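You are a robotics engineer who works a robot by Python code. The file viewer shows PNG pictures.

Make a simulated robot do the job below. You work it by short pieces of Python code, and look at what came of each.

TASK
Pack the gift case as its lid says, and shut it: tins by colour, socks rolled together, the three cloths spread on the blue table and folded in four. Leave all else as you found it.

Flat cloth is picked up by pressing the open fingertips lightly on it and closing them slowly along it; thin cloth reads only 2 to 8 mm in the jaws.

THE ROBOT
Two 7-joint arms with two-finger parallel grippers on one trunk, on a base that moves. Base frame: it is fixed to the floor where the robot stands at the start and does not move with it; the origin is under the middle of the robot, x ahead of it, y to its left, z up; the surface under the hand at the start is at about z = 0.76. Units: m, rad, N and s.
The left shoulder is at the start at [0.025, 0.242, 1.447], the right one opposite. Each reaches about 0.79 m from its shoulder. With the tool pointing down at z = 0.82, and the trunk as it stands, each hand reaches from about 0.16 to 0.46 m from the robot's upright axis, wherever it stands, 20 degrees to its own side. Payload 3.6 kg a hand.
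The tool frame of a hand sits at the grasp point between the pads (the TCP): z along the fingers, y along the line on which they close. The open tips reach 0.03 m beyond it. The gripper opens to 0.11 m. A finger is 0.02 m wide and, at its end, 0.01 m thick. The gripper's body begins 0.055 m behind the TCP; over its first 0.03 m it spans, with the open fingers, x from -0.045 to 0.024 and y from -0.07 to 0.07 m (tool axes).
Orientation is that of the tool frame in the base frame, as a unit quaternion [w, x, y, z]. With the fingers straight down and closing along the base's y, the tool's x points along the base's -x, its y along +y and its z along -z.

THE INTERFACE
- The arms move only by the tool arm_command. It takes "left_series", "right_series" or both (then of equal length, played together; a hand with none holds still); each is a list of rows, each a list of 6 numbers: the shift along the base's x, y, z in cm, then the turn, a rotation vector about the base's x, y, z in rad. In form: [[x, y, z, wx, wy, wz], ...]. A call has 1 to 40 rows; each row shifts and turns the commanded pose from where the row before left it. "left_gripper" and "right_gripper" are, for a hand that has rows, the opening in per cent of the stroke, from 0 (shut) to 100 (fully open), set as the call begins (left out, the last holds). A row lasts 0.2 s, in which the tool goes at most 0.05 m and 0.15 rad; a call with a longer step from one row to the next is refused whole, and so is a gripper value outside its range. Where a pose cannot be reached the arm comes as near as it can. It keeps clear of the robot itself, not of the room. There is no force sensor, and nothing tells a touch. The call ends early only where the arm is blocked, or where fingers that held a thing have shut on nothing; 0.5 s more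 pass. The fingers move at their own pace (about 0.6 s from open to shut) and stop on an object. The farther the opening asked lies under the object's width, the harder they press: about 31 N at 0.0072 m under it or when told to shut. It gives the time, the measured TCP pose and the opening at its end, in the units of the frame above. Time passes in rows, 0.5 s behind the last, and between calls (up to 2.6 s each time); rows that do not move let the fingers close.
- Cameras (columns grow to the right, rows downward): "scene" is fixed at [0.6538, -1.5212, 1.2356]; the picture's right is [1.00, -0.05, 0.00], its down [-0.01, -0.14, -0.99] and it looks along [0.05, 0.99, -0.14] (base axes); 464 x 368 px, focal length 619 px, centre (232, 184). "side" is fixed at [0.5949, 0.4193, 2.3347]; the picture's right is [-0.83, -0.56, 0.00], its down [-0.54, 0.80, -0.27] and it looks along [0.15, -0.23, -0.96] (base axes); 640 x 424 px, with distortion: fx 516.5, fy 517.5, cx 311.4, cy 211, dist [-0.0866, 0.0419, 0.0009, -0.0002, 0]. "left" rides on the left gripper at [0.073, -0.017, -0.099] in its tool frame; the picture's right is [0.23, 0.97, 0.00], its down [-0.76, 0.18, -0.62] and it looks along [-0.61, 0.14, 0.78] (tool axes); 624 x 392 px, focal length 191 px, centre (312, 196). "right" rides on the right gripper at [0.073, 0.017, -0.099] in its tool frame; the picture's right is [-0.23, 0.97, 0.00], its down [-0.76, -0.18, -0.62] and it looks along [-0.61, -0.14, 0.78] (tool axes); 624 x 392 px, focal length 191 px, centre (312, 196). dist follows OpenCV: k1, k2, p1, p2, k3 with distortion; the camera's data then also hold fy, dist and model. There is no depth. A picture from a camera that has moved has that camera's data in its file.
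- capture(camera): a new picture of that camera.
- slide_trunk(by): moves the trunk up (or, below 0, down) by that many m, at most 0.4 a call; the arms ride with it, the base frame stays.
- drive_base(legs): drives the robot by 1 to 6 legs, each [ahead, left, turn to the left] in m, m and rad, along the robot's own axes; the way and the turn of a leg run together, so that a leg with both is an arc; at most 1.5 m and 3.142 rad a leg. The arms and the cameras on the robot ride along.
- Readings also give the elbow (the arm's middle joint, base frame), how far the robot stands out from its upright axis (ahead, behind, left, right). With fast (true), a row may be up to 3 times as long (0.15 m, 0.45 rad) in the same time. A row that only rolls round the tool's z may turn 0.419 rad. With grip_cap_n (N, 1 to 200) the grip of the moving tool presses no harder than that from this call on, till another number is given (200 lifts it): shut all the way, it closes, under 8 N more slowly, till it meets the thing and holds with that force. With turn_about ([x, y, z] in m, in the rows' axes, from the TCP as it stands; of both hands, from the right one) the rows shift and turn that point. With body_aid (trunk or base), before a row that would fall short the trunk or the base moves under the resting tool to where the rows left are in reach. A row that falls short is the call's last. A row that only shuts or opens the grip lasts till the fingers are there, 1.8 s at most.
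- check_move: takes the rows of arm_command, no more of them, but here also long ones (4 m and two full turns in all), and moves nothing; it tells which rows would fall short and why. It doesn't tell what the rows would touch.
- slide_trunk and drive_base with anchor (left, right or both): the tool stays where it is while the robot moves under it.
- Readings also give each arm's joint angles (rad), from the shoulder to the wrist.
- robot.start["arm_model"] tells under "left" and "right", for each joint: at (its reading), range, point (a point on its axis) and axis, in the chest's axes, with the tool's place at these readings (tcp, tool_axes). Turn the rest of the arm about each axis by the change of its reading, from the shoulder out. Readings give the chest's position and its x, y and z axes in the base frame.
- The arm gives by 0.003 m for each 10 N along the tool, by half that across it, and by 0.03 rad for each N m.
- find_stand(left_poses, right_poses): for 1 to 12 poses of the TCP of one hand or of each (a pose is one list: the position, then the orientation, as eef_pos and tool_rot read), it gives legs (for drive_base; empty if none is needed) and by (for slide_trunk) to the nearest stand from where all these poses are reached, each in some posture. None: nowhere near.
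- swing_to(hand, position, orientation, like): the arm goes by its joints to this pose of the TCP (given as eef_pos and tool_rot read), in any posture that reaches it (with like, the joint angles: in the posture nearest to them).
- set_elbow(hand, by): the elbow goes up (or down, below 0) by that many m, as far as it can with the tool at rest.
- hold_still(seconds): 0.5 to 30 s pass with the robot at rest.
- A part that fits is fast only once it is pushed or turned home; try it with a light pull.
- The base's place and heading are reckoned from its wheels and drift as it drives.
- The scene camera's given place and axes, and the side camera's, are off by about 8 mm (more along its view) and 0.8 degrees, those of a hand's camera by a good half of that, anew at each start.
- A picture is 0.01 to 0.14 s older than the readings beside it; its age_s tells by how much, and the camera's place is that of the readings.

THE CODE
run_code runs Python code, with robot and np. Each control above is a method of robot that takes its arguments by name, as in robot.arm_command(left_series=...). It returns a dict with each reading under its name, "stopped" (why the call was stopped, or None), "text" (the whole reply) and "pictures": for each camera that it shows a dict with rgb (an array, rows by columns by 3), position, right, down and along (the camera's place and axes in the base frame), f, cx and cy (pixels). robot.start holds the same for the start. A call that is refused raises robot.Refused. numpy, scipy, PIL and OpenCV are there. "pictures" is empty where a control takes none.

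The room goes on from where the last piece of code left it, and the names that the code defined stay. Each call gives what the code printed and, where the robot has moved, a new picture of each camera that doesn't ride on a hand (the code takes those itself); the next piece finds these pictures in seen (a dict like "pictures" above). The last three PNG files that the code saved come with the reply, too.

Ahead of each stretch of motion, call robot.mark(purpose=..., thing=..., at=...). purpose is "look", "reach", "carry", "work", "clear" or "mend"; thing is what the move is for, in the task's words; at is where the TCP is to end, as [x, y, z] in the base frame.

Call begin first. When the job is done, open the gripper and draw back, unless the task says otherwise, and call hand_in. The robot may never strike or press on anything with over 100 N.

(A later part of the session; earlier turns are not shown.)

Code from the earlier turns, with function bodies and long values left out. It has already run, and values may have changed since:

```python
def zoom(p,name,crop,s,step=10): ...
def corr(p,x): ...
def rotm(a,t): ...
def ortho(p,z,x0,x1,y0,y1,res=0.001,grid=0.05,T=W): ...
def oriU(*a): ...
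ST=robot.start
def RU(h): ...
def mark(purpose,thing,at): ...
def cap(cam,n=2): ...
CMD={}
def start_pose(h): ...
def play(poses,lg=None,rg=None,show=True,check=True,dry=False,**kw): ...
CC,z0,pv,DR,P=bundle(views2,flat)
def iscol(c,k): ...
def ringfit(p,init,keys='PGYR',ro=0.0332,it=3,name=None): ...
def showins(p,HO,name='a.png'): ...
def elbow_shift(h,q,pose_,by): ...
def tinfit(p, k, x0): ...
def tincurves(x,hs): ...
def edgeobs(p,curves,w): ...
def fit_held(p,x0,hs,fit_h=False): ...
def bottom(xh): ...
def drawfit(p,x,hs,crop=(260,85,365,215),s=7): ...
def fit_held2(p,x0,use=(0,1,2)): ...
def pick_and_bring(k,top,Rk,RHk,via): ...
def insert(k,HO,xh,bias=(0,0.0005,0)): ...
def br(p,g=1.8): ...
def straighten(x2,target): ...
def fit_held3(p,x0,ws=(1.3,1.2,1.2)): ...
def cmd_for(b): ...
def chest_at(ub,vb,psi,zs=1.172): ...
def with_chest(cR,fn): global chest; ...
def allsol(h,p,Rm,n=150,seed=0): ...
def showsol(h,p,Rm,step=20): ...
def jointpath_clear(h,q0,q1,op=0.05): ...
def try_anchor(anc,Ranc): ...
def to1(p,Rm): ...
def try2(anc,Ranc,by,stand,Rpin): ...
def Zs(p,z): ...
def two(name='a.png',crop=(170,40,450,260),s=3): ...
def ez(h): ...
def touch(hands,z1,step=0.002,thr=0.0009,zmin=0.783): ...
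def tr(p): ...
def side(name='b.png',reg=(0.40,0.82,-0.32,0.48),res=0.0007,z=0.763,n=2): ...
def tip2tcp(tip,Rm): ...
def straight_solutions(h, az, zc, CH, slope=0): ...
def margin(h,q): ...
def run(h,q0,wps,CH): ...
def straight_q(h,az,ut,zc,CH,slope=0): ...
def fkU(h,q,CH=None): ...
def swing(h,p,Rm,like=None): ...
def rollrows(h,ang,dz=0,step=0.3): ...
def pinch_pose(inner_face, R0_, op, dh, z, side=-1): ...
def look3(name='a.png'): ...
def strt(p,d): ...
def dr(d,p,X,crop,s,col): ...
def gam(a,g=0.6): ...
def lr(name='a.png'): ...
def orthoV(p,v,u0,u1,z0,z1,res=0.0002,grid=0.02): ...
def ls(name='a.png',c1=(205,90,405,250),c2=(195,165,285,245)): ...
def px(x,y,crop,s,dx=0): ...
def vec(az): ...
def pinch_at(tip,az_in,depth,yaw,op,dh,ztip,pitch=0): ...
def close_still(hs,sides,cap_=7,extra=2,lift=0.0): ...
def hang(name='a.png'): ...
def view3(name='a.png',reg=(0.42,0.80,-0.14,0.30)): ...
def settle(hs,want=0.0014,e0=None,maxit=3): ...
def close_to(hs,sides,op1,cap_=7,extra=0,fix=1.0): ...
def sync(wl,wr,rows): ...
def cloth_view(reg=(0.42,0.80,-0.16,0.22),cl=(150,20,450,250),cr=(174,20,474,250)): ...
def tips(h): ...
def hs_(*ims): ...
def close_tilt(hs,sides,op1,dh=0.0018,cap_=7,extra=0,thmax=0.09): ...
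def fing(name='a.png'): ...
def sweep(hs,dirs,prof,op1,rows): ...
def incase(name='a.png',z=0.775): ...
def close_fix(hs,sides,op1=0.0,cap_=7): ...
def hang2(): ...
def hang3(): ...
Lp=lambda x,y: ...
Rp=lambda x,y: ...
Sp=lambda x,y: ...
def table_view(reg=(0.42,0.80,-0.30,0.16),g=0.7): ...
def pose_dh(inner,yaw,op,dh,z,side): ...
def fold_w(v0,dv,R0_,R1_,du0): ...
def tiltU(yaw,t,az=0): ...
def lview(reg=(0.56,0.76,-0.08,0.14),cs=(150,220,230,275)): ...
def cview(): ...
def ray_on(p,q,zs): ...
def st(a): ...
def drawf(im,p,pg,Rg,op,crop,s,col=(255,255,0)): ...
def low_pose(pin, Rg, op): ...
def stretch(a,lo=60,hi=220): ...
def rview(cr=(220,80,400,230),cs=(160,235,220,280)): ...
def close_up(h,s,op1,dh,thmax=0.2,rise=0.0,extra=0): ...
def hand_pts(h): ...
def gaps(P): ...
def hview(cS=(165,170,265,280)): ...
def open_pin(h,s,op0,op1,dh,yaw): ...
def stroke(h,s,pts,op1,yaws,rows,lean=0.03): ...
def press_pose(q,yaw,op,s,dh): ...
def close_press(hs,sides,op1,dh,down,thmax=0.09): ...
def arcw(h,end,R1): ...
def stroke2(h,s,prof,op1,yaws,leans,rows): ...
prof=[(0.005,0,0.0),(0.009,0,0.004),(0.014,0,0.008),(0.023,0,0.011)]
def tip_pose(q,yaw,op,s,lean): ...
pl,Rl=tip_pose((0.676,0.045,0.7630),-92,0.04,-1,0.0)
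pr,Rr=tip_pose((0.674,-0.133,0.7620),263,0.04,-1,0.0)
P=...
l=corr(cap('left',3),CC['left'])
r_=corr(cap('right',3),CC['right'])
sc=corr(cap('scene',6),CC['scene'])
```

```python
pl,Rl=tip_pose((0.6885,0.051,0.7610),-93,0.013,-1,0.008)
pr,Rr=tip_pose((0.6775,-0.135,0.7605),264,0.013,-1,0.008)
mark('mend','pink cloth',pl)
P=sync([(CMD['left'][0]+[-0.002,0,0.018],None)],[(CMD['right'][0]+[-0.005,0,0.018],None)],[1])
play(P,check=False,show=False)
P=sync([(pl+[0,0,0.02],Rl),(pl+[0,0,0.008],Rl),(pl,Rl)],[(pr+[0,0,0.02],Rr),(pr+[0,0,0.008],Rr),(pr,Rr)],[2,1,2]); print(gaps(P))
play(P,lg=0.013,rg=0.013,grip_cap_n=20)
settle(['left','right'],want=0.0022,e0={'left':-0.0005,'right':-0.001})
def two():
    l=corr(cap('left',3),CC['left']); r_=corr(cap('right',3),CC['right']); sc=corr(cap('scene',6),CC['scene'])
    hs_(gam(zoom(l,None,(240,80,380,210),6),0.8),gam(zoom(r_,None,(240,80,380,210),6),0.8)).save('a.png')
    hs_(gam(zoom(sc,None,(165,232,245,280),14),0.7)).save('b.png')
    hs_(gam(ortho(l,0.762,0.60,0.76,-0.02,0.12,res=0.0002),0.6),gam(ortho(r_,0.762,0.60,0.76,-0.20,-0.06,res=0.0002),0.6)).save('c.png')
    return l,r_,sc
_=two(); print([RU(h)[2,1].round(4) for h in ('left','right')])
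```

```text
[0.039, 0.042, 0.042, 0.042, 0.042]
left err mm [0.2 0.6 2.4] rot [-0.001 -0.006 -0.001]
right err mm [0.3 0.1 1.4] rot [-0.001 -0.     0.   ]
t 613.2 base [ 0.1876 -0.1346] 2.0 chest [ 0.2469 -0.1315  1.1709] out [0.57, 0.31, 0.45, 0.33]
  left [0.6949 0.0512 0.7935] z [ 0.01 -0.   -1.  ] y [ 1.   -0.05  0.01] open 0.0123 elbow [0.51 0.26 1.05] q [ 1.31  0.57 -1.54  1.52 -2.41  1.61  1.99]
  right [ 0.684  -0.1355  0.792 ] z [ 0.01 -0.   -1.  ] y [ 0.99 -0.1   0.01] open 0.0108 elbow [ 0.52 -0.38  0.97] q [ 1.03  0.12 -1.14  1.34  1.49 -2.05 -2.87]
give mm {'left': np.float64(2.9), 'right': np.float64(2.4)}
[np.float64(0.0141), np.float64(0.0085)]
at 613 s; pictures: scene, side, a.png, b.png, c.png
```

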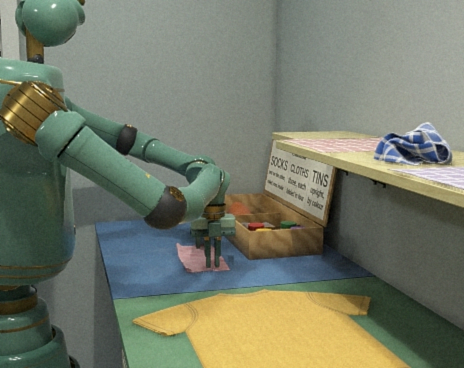

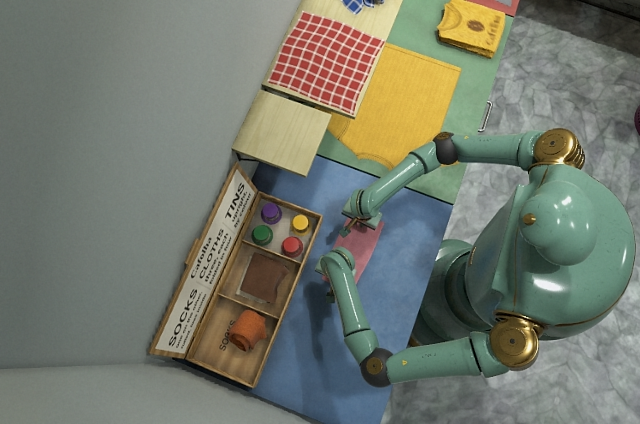

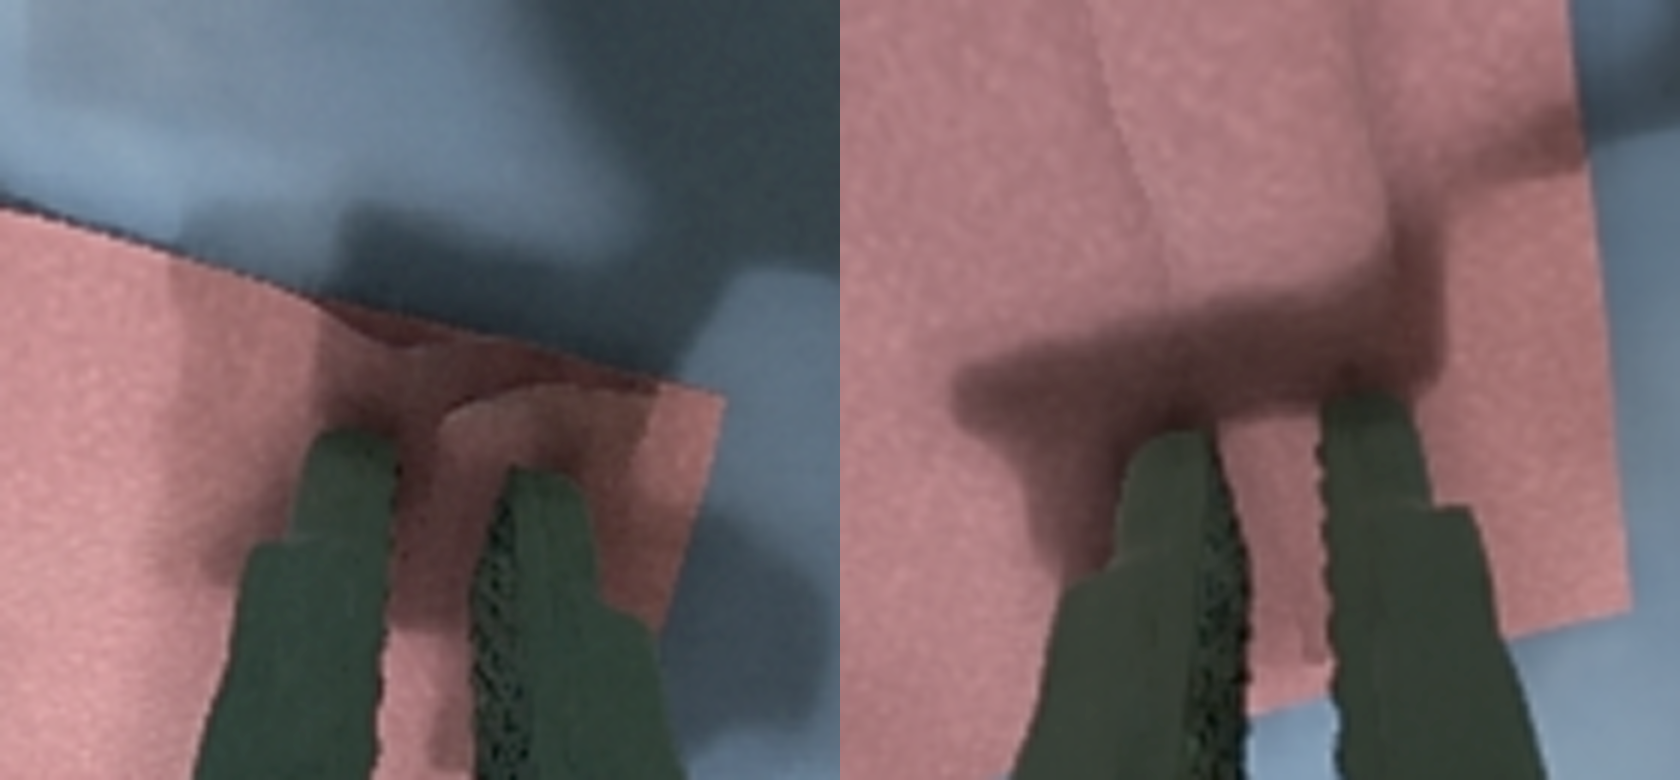

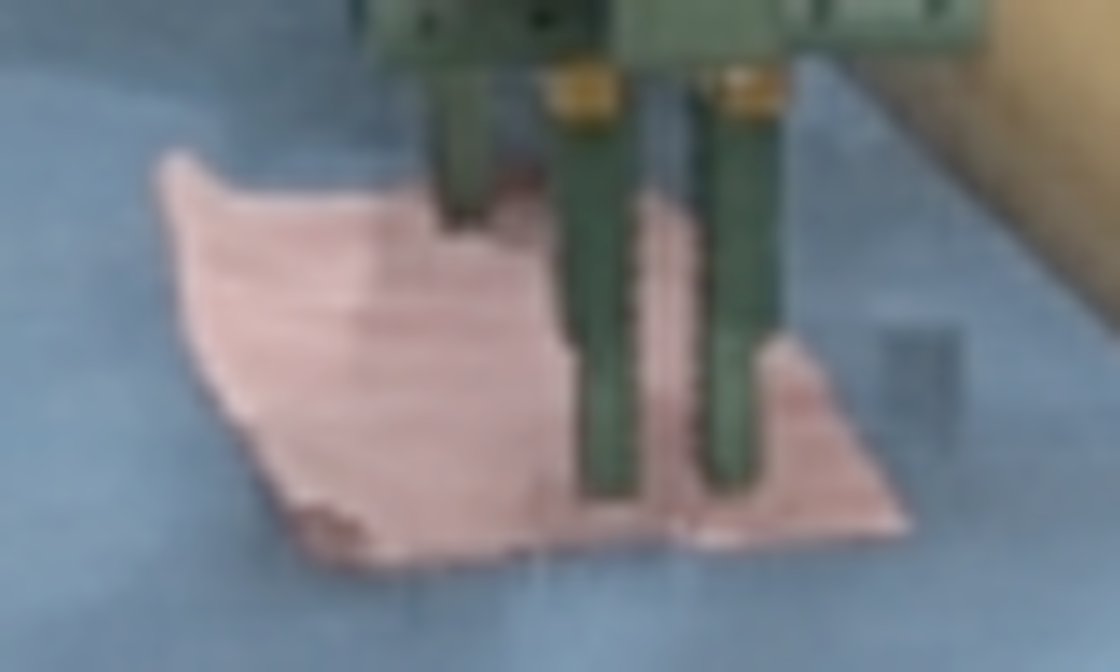

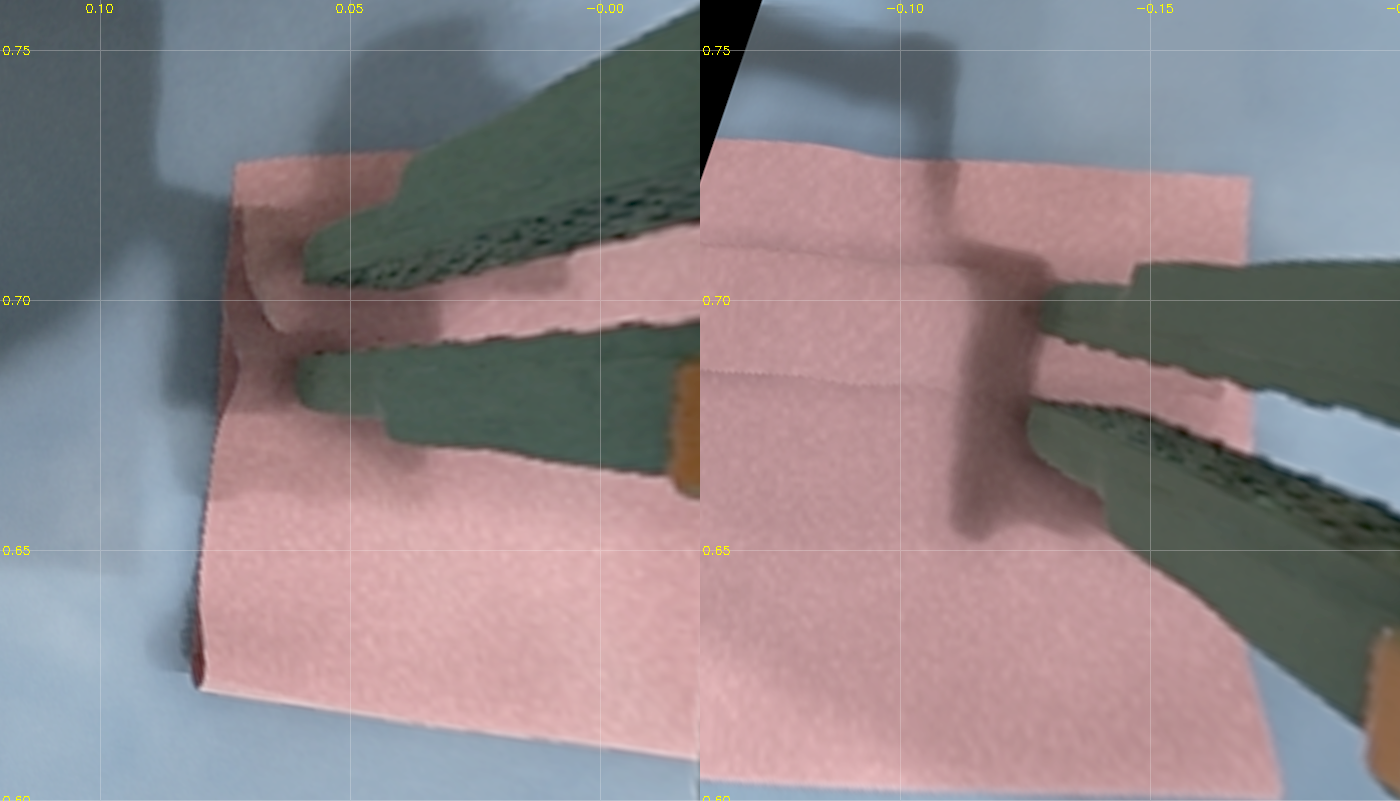

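```python
mark('mend','pink cloth',pl+[0.005,0,0])
P=sync([(CMD['left'][0]+[0.004,0,0],oriU(-93,0,0)@rotm([1,0,0],-0.002))],[(CMD['right'][0]+[0.004,0,0],None)],[1])
play(P,lg=0.027,rg=0.027,grip_cap_n=20,check=False)
_=two(); print([RU(h)[2,1].round(4) for h in ('left','right')])
```

```text
left err mm [-1.5  0.1  2.5] rot [-0.001 -0.006 -0.001]
right err mm [-1.1  0.7  1.4] rot [ 0.    -0.005  0.003]
t 614.0 base [ 0.1875 -0.1346] 2.1 chest [ 0.2462 -0.1319  1.1708] out [0.57, 0.31, 0.45, 0.33]
  left [0.6973 0.0507 0.7936] z [ 0.01 -0.   -1.  ] y [ 1.   -0.05  0.01] open 0.027 elbow [0.51 0.26 1.05] q [ 1.32  0.56 -1.54  1.5  -2.4   1.61  1.98]
  right [ 0.6866 -0.135   0.792 ] z [ 0.01 -0.   -1.  ] y [ 0.99 -0.1   0.01] open 0.0264 elbow [ 0.52 -0.37  0.98] q [ 1.03  0.12 -1.13  1.33  1.48 -2.04 -2.88]
[np.float64(0.0085), np.float64(0.0128)]
at 614 s; pictures: scene, side, a.png, b.png, c.png
```

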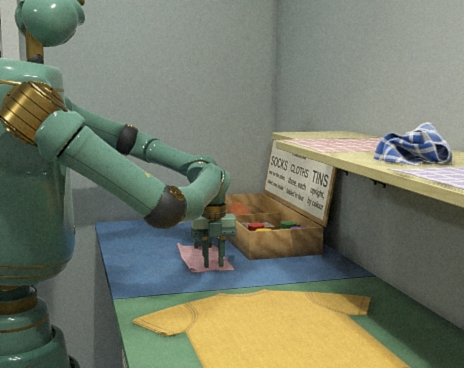

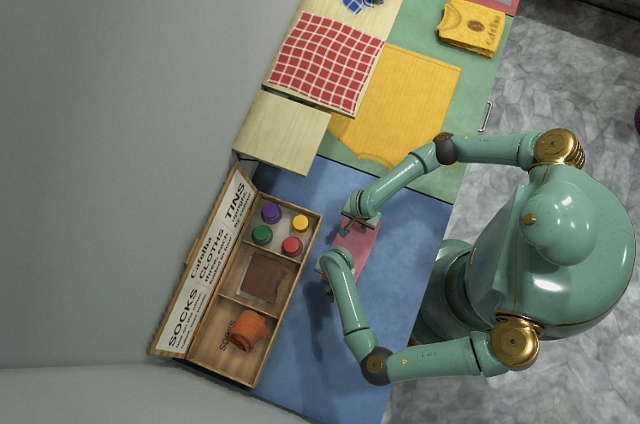

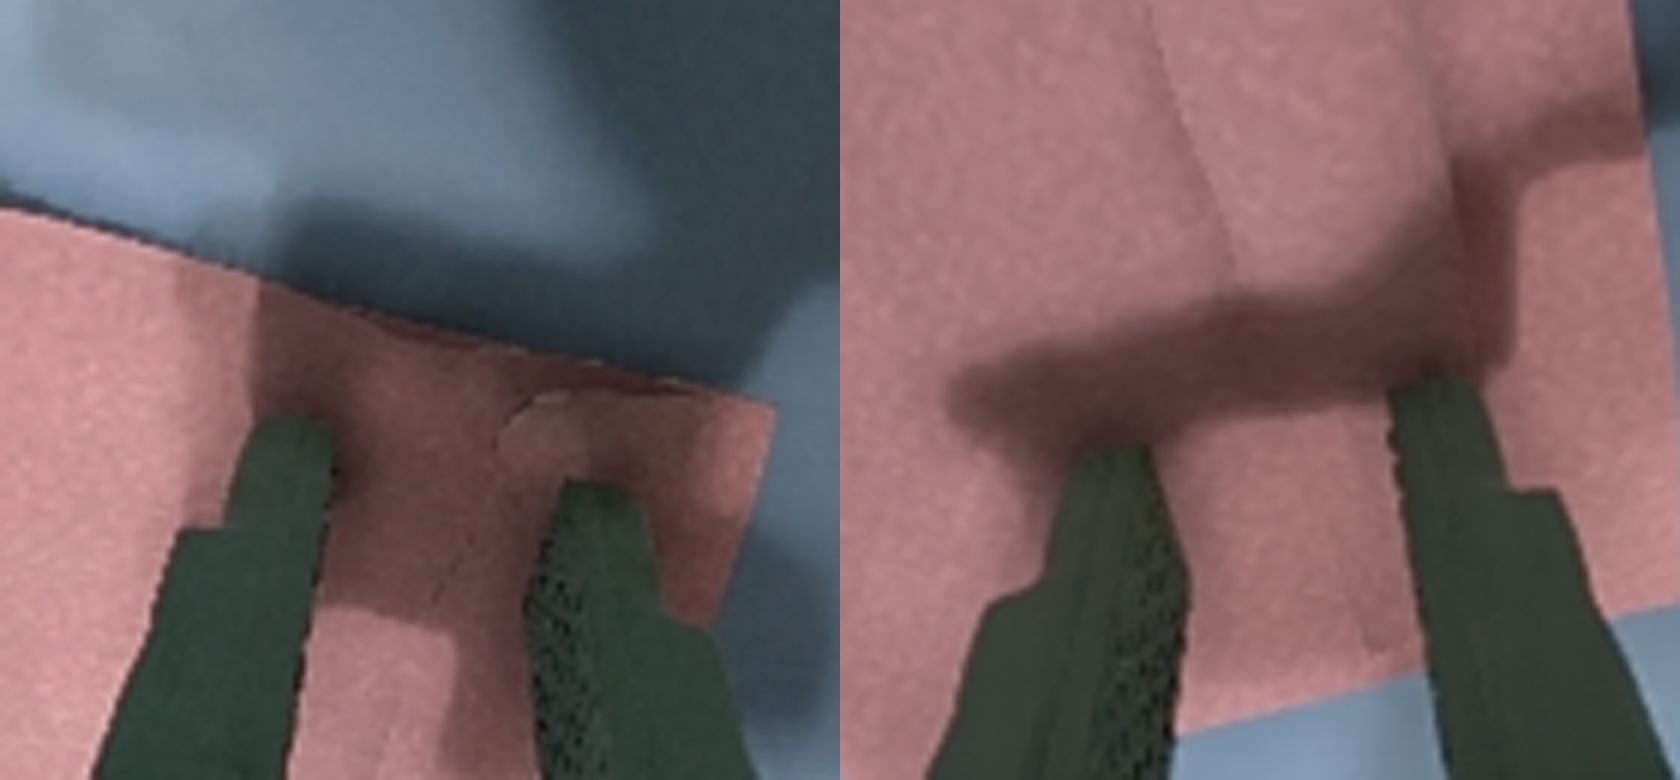

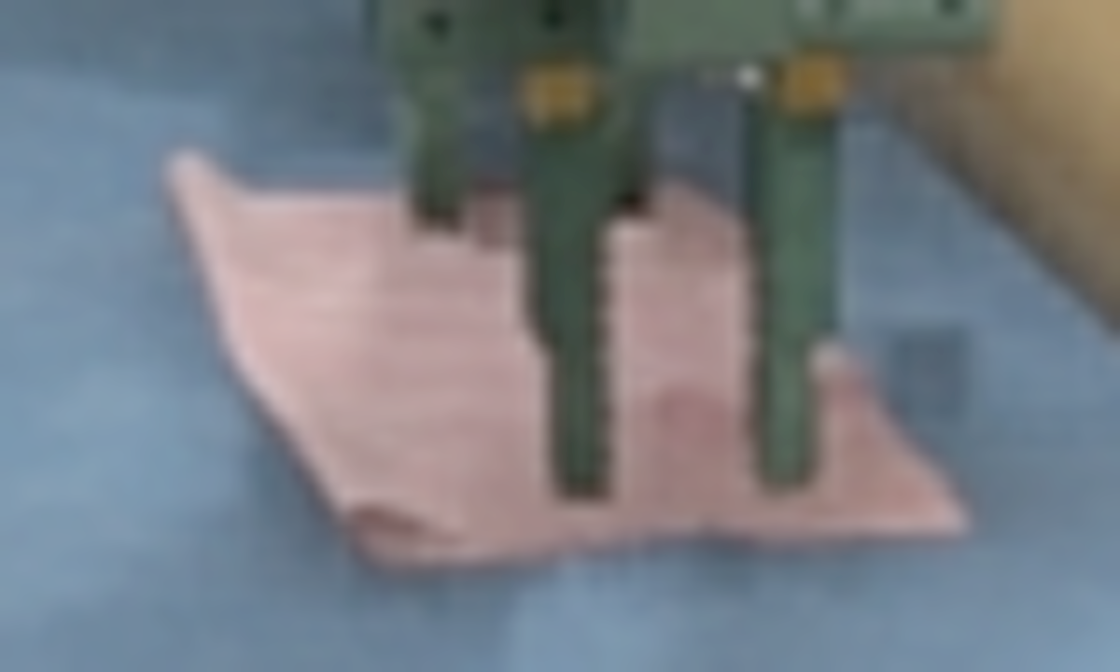

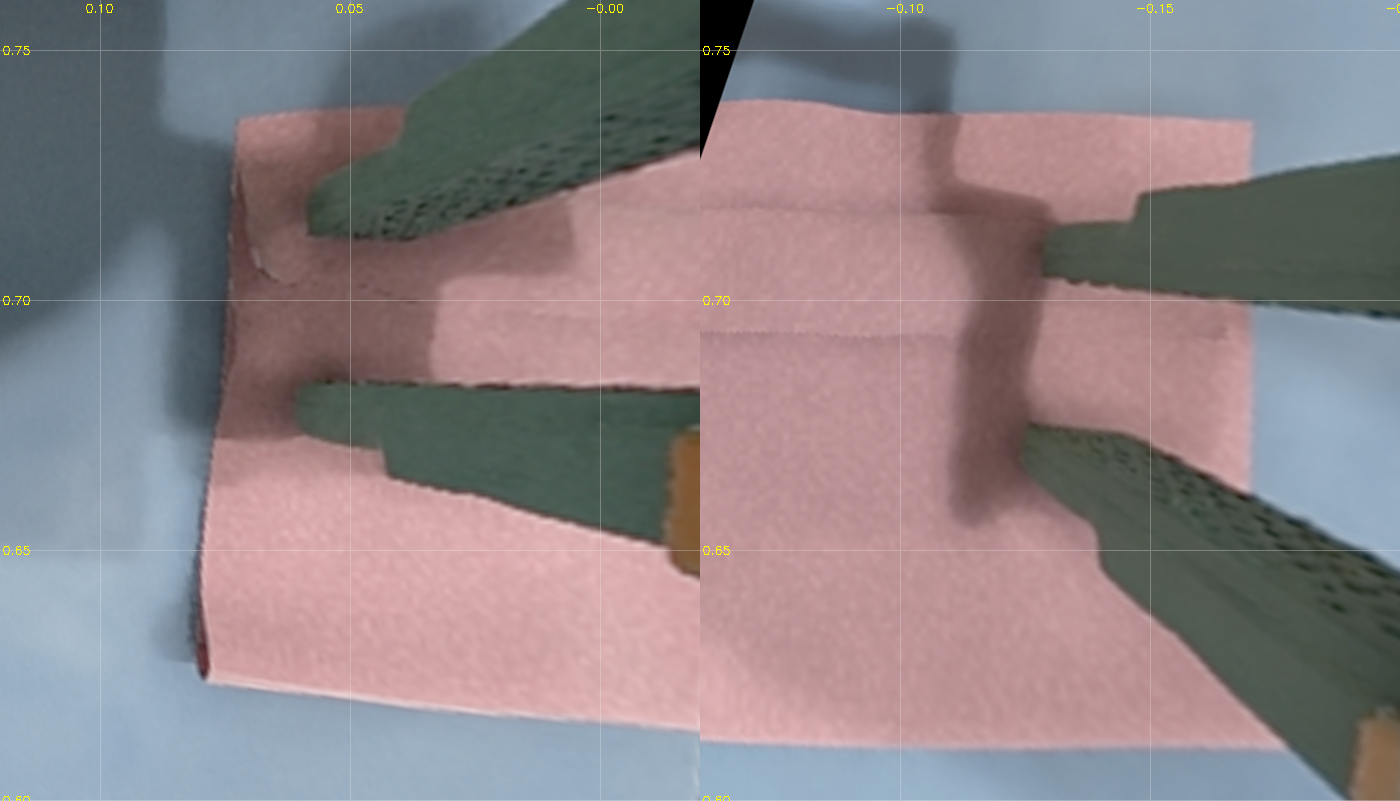

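```python
mark('mend','pink cloth',[0.64,0.05,0.815])
P=sync([(CMD['left'][0]+[0,0,0.014],None)],[(CMD['right'][0]+[0,0,0.014],None)],[1])
play(P,check=False,show=False)
pl,Rl,sl=pinch_at((0.620,0.050),-3,0.042,-93,0.046,0.0028,0.762)
pr,Rr,sr=pinch_at((0.613,-0.142),-1,0.042,268,0.046,0.0028,0.7605)
P=sync([(pl+[0.02,0,0.03],Rl),(pl+[0,0,0.025],Rl)],[(pr+[0.02,0,0.03],Rr),(pr+[0,0,0.025],Rr)],[2,1]); print(gaps(P))
play(P,lg=0.046,rg=0.046)
l,r_,sd,sc=table_view(reg=(0.48,0.80,-0.21,0.13))
hs_(gam(ortho(l,0.766,0.59,0.75,-0.02,0.12,res=0.0002),0.6),gam(ortho(r_,0.766,0.59,0.75,-0.20,-0.06,res=0.0002),0.6)).save('c.png')
```

```text
[0.044, 0.047, 0.047]
left err mm [-0.4  0.6 -0.8] rot [0.001 0.001 0.   ]
right err mm [-0.   0.  -0.7] rot [ 0.003  0.001 -0.004]
t 615.9 base [ 0.1876 -0.1346] 2.0 chest [ 0.2479 -0.1316  1.171 ] out [0.51, 0.31, 0.48, 0.35]
  left [0.6372 0.0497 0.8151] z [ 0.05 -0.   -1.  ] y [ 1.   -0.05  0.05] open 0.0465 elbow [0.49 0.3  1.06] q [ 1.31  0.7  -1.56  1.85 -2.51  1.67  2.17]
  right [ 0.6305 -0.1419  0.8137] z [ 0.05  0.   -1.  ] y [ 1.   -0.04  0.05] open 0.0459 elbow [ 0.51 -0.41  0.97] q [ 0.99  0.23 -1.19  1.67  1.58 -2.18 -2.66]
at 616 s; pictures: scene, side, b.png, a.png, c.png
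```

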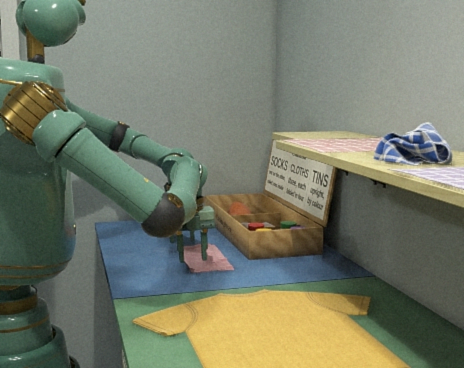

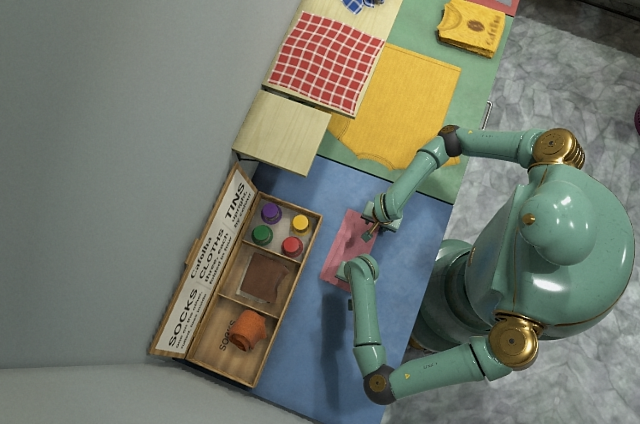

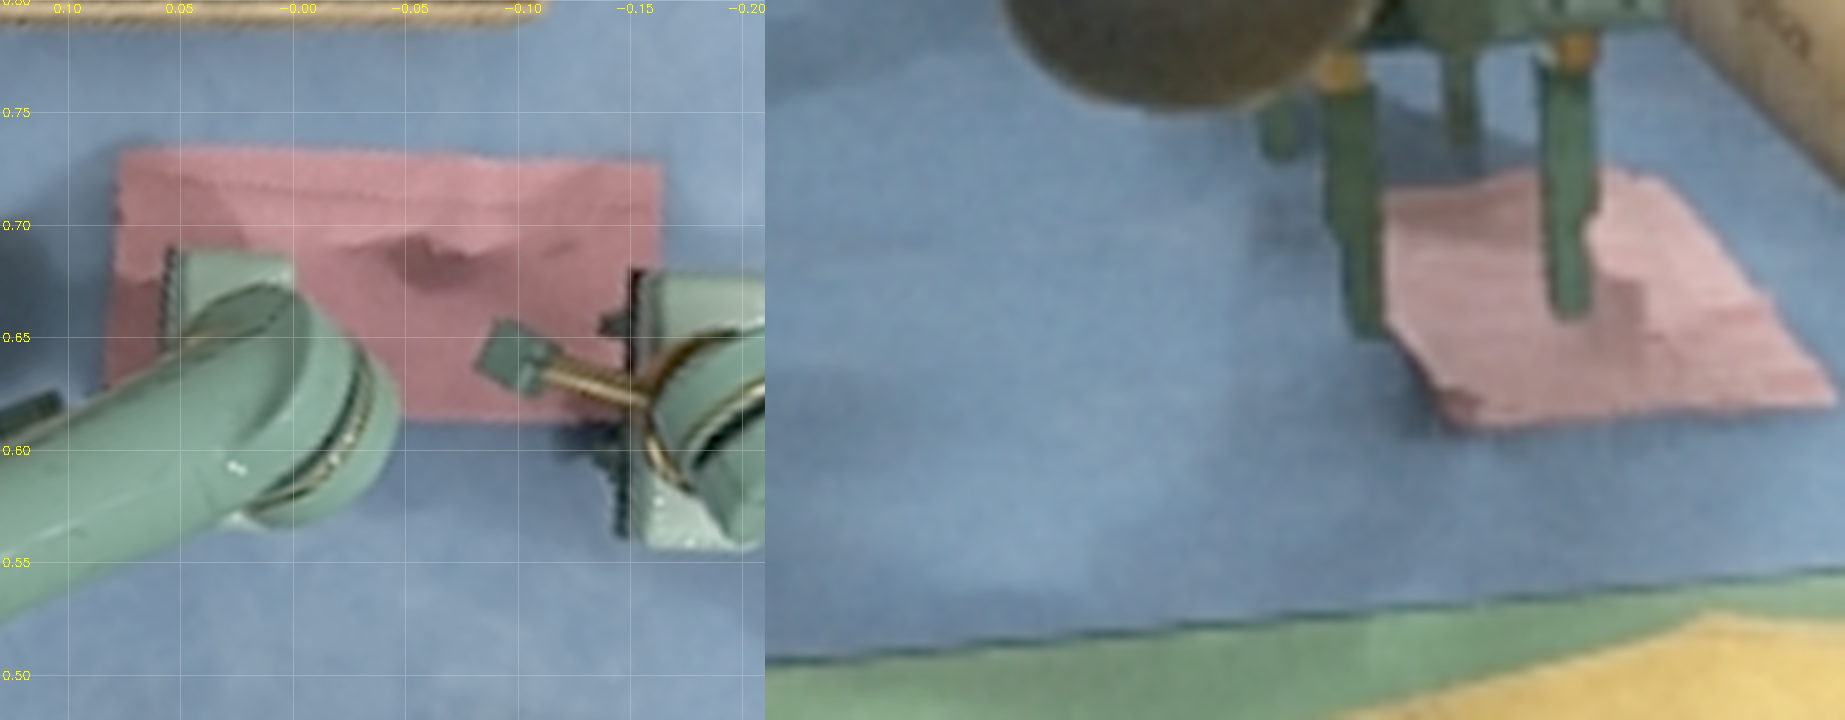

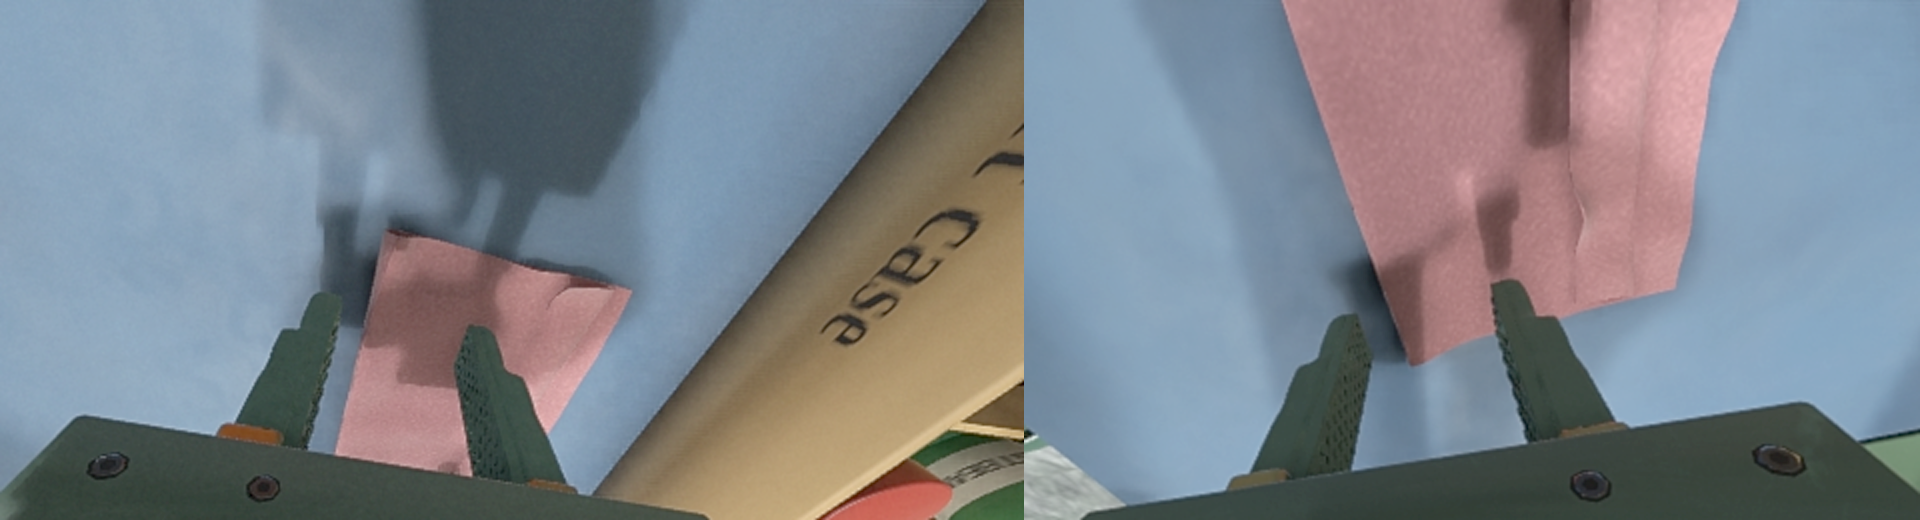

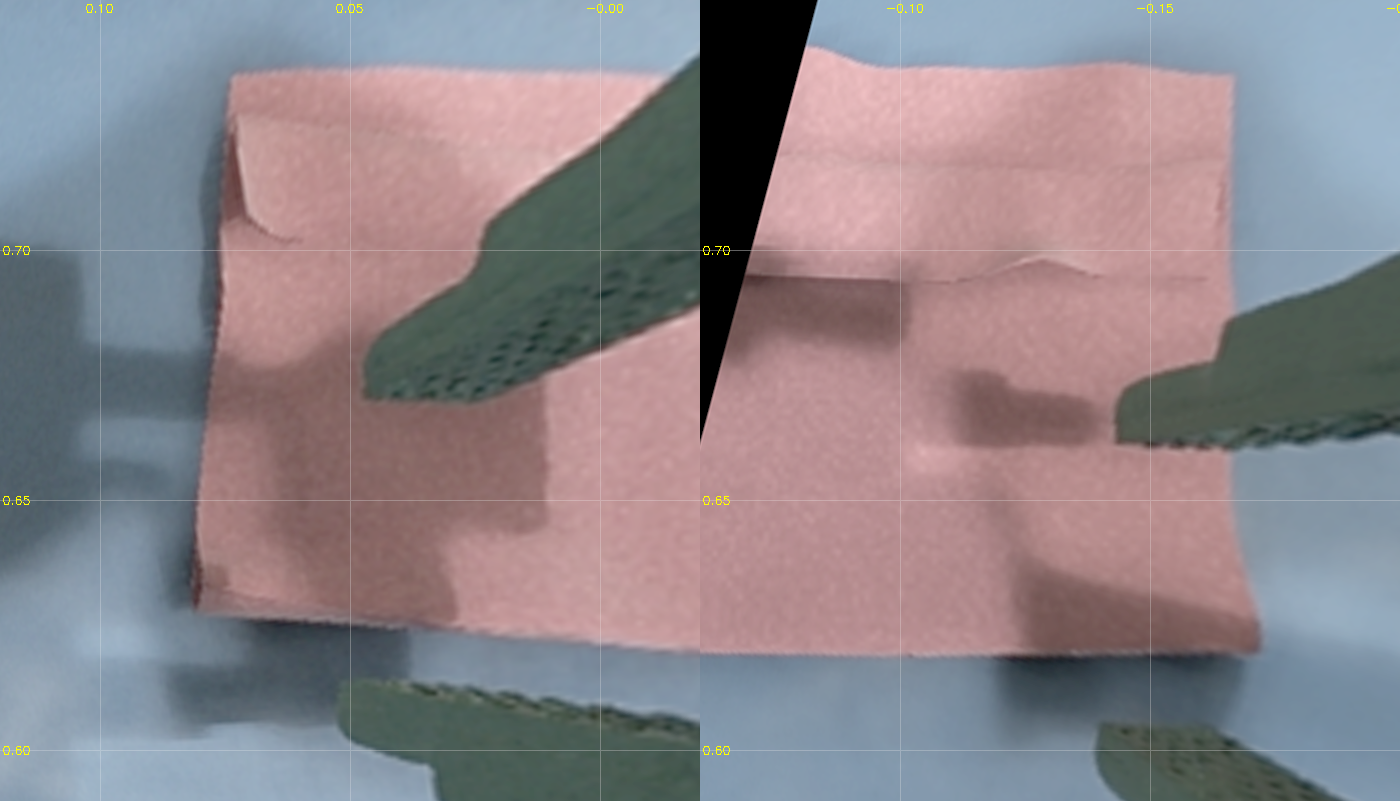

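```python
pl,Rl,sl=pinch_at((0.6255,0.051),-4,0.042,-94,0.046,0.0028,0.7612)
pr,Rr,sr=pinch_at((0.619,-0.141),0,0.042,268,0.046,0.0028,0.7600)
mark('mend','pink cloth',pl)
P=sync([(pl+[0,0,0.008],Rl),(pl,Rl)],[(pr+[0,0,0.008],Rr),(pr,Rr)],[2,2])
play(P)
settle(['left','right'],want=0.0025,e0={'left':-0.0006,'right':-0.0009})
l=corr(cap('left',2),CC['left']); r_=corr(cap('right',2),CC['right'])
hs_(gam(zoom(l,None,(200,60,400,210),4),0.6),gam(zoom(r_,None,(200,60,400,210),4),0.6)).save('b.png')
try: close_tilt(['left','right'],{'left':1,'right':1},0.027,0.0028)
except RuntimeError as e: print(e)
l=corr(cap('left',2),CC['left']); r_=corr(cap('right',2),CC['right'])
hs_(gam(zoom(l,None,(200,60,400,210),4),0.6),gam(zoom(r_,None,(200,60,400,210),4),0.6)).save('a.png')
```

```text
left err mm [-0.2  0.8  2.8] rot [-0.     0.003  0.002]
right err mm [-0.2 -0.1  2.4] rot [ 0.001 -0.    -0.002]
t 616.9 base [ 0.1876 -0.1346] 2.0 chest [ 0.2465 -0.1318  1.1714] out [0.52, 0.31, 0.47, 0.35]
  left [0.6429 0.0505 0.7929] z [ 0.05 -0.   -1.  ] y [ 1.   -0.07  0.05] open 0.0465 elbow [0.49 0.29 1.05] q [ 1.26  0.67 -1.56  1.78 -2.51  1.62  2.14]
  right [ 0.6364 -0.1403  0.7913] z [ 0.05 -0.   -1.  ] y [ 1.   -0.04  0.05] open 0.0453 elbow [ 0.51 -0.4   0.96] q [ 0.96  0.21 -1.19  1.59  1.48 -2.1  -2.75]
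give mm {'left': np.float64(3.4), 'right': np.float64(3.3)}
left err mm [-4.2  0.7  2.9] rot [ 0.002  0.012 -0.003]
right err mm [-3.6  0.3  2.3] rot [0.002 0.011 0.001]
t 619.4 base [ 0.1876 -0.1347] 2.0 chest [ 0.2451 -0.1315  1.1712] out [0.52, 0.31, 0.47, 0.35]
  left [0.6478 0.0498 0.7931] z [ 0.06 -0.   -1.  ] y [ 1.   -0.07  0.06] open 0.0285 elbow [0.49 0.29 1.05] q [ 1.27  0.66 -1.56  1.76 -2.52  1.61  2.13]
  right [ 0.6415 -0.1402  0.7912] z [ 0.06 -0.   -1.  ] y [ 1.   -0.03  0.06] open 0.0279 elbow [ 0.51 -0.4   0.96] q [ 0.96  0.2  -1.18  1.58  1.46 -2.09 -2.78]
at 619 s; pictures: scene, side, b.png, a.png
```

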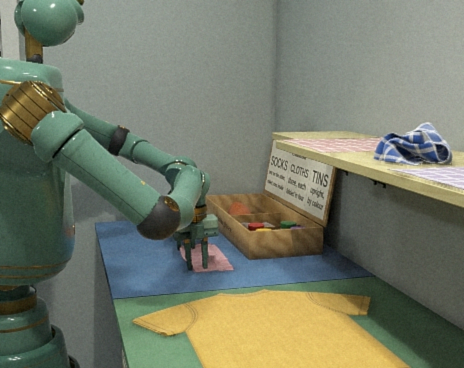

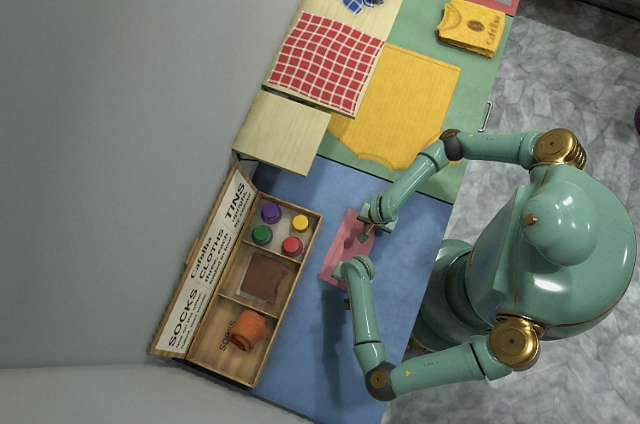

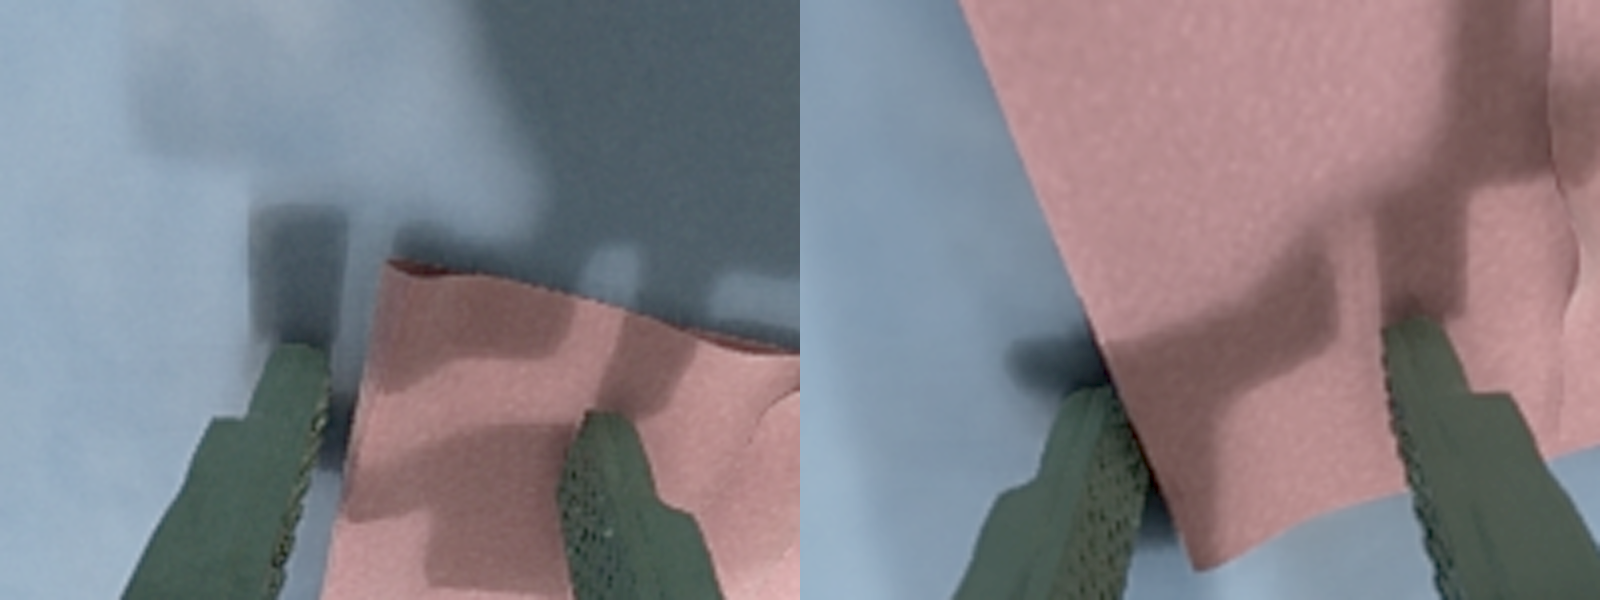

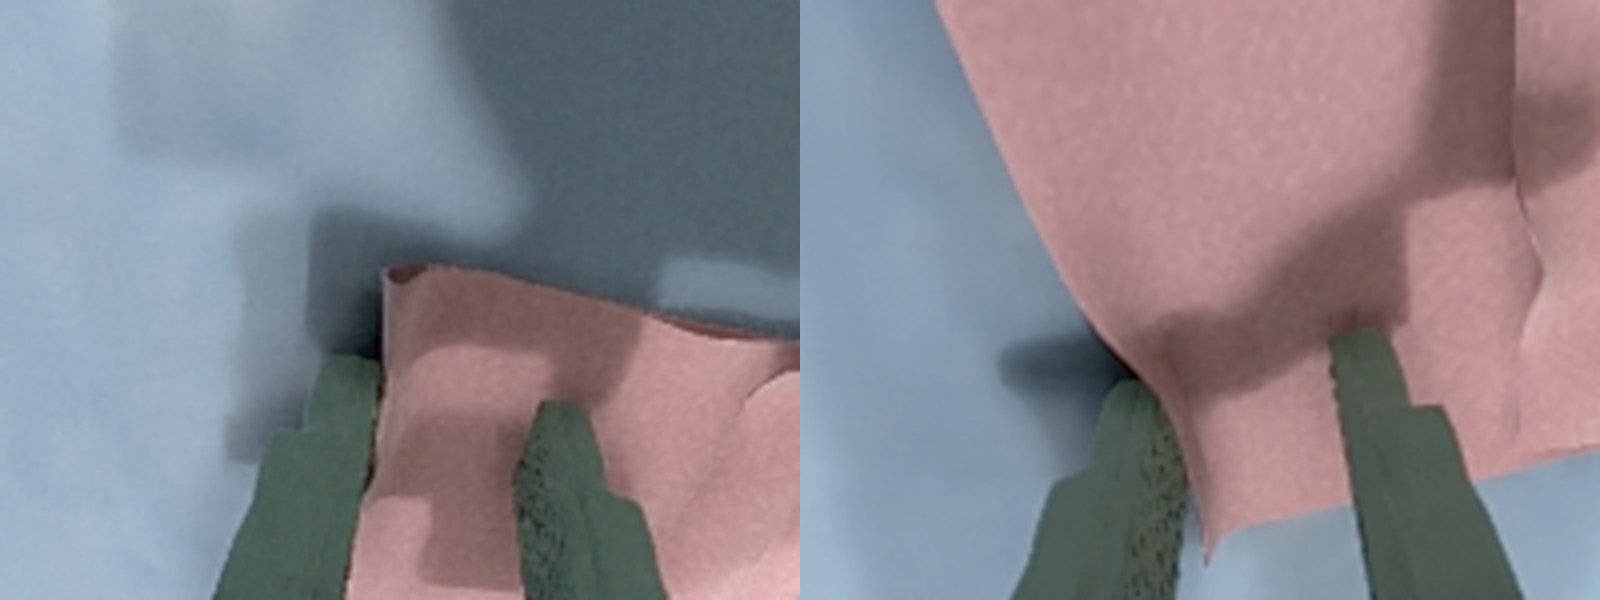

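```python
try: close_tilt(['left','right'],{'left':1,'right':1},0.0,0.0028)
except RuntimeError as e: print(e)
l=corr(cap('left',2),CC['left']); r_=corr(cap('right',2),CC['right']); sc=corr(cap('scene',4),CC['scene'])
hs_(gam(zoom(l,None,(220,60,420,210),4),0.6),gam(zoom(r_,None,(220,60,420,210),4),0.6)).save('a.png')
hs_(gam(zoom(sc,None,(165,232,245,280),14),0.7)).save('b.png')
```

```text
left err mm [-0.3  0.3  2. ] rot [-0.003 -0.005  0.001]
right err mm [-0.6  0.1  1.5] rot [0.002 0.003 0.003]
t 622.2 base [ 0.1876 -0.1346] 2.0 chest [ 0.2468 -0.1315  1.171 ] out [0.53, 0.31, 0.47, 0.34]
  left [0.6629 0.0487 0.7929] z [ 0.09 -0.01 -1.  ] y [ 0.99 -0.07  0.09] open 0.0075 elbow [0.49 0.29 1.05] q [ 1.26  0.65 -1.55  1.73 -2.53  1.58  2.13]
  right [ 0.6554 -0.1407  0.7912] z [ 0.09 -0.   -1.  ] y [ 1.   -0.03  0.09] open 0.0024 elbow [ 0.51 -0.4   0.96] q [ 0.97  0.2  -1.18  1.55  1.43 -2.06 -2.82]
at 622 s; pictures: scene, side, a.png, b.png
```

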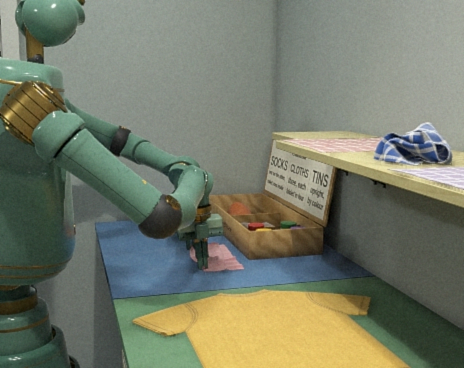

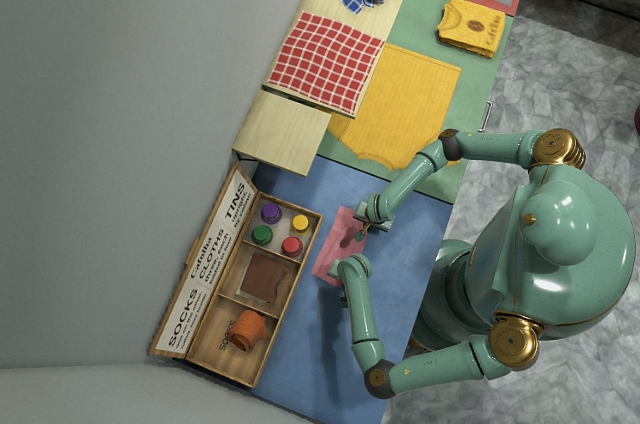

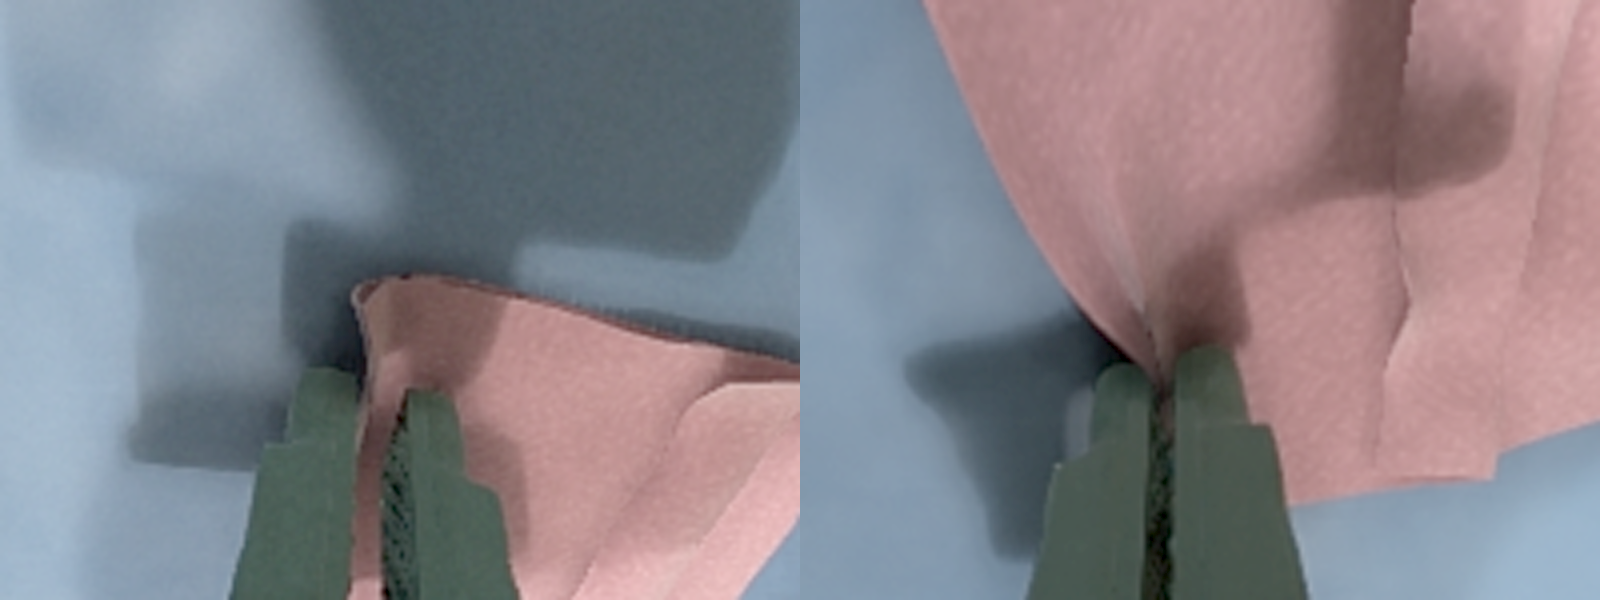

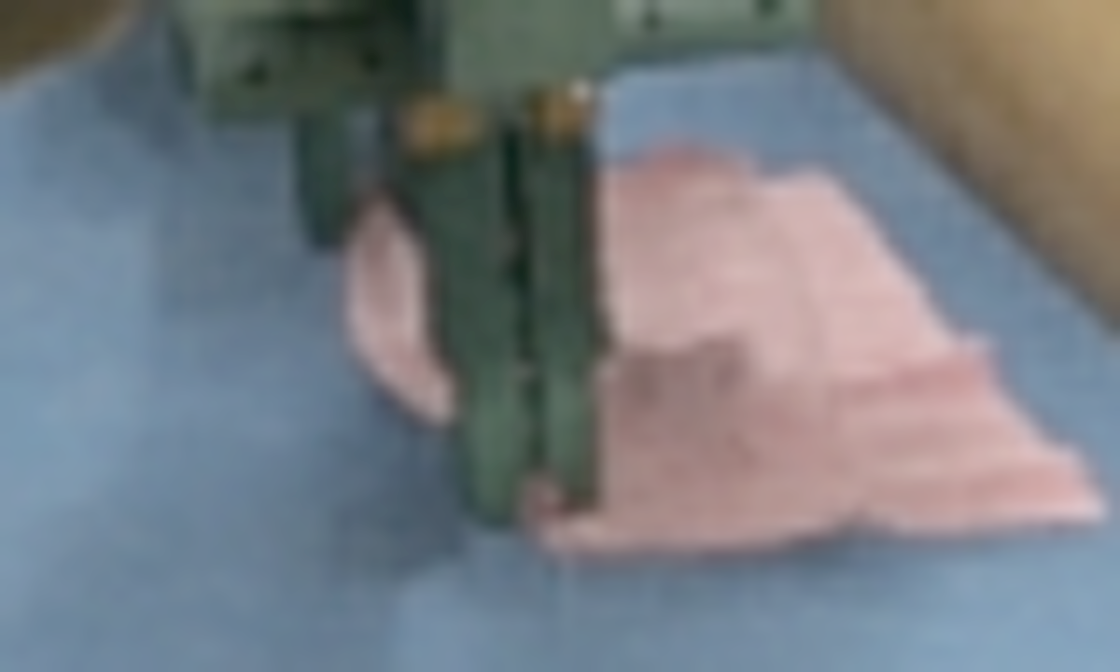

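```python
mark('mend','pink cloth',[0.675,0.049,0.935])
cl,cr=CMD['left'][0],CMD['right'][0]
wl=[(cl+[0.002,0,0.015],None),([0.675,0.049,0.86],oriU(-92,0,0)),([0.675,0.049,0.935],oriU(-92,0,0))]
wr=[(cr+[0.002,0,0.015],None),([0.671,-0.141,0.859],oriU(266,0,0)),([0.671,-0.141,0.934],oriU(266,0,0))]
P=sync(wl,wr,[2,3,3]); print(gaps(P))
play(P,lg=0,rg=0,grip_cap_n=10)
def hangview():
    l=corr(cap('left',3),CC['left']); r_=corr(cap('right',3),CC['right']); sc=corr(cap('scene',6),CC['scene'])
    hs_(gam(zoom(l,None,(220,20,440,230),4),0.7),gam(zoom(r_,None,(200,20,420,230),4),0.7)).save('a.png')
    hs_(gam(zoom(sc,None,(165,185,255,280),10),0.7)).save('b.png'); return l,r_,sc
_=hangview()
```

```text
[0.045, 0.045, 0.045, 0.045, 0.046, 0.046, 0.046, 0.046]
left err mm [-1.1  0.9 -0.3] rot [-0.006 -0.002 -0.003]
right err mm [-0.6 -0.4 -1.1] rot [ 0.     0.003 -0.004]
t 624.2 base [ 0.1876 -0.1346] 2.0 chest [ 0.2478 -0.1314  1.1711] out [0.55, 0.31, 0.48, 0.35]
  left [0.6739 0.0499 0.9347] z [ 0.   -0.01 -1.  ] y [ 1.   -0.04  0.  ] open 0.0021 elbow [0.51 0.29 1.13] q [ 1.56  0.67 -1.48  1.79 -2.32  1.92  1.99]
  right [ 0.6704 -0.1414  0.9329] z [-0.  0. -1.] y [ 1.   -0.07 -0.  ] open 0.0027 elbow [ 0.57 -0.4   1.06] q [ 1.32  0.22 -1.19  1.6   2.04 -2.35 -2.48]
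at 626 s; pictures: scene, side, a.png, b.png
```

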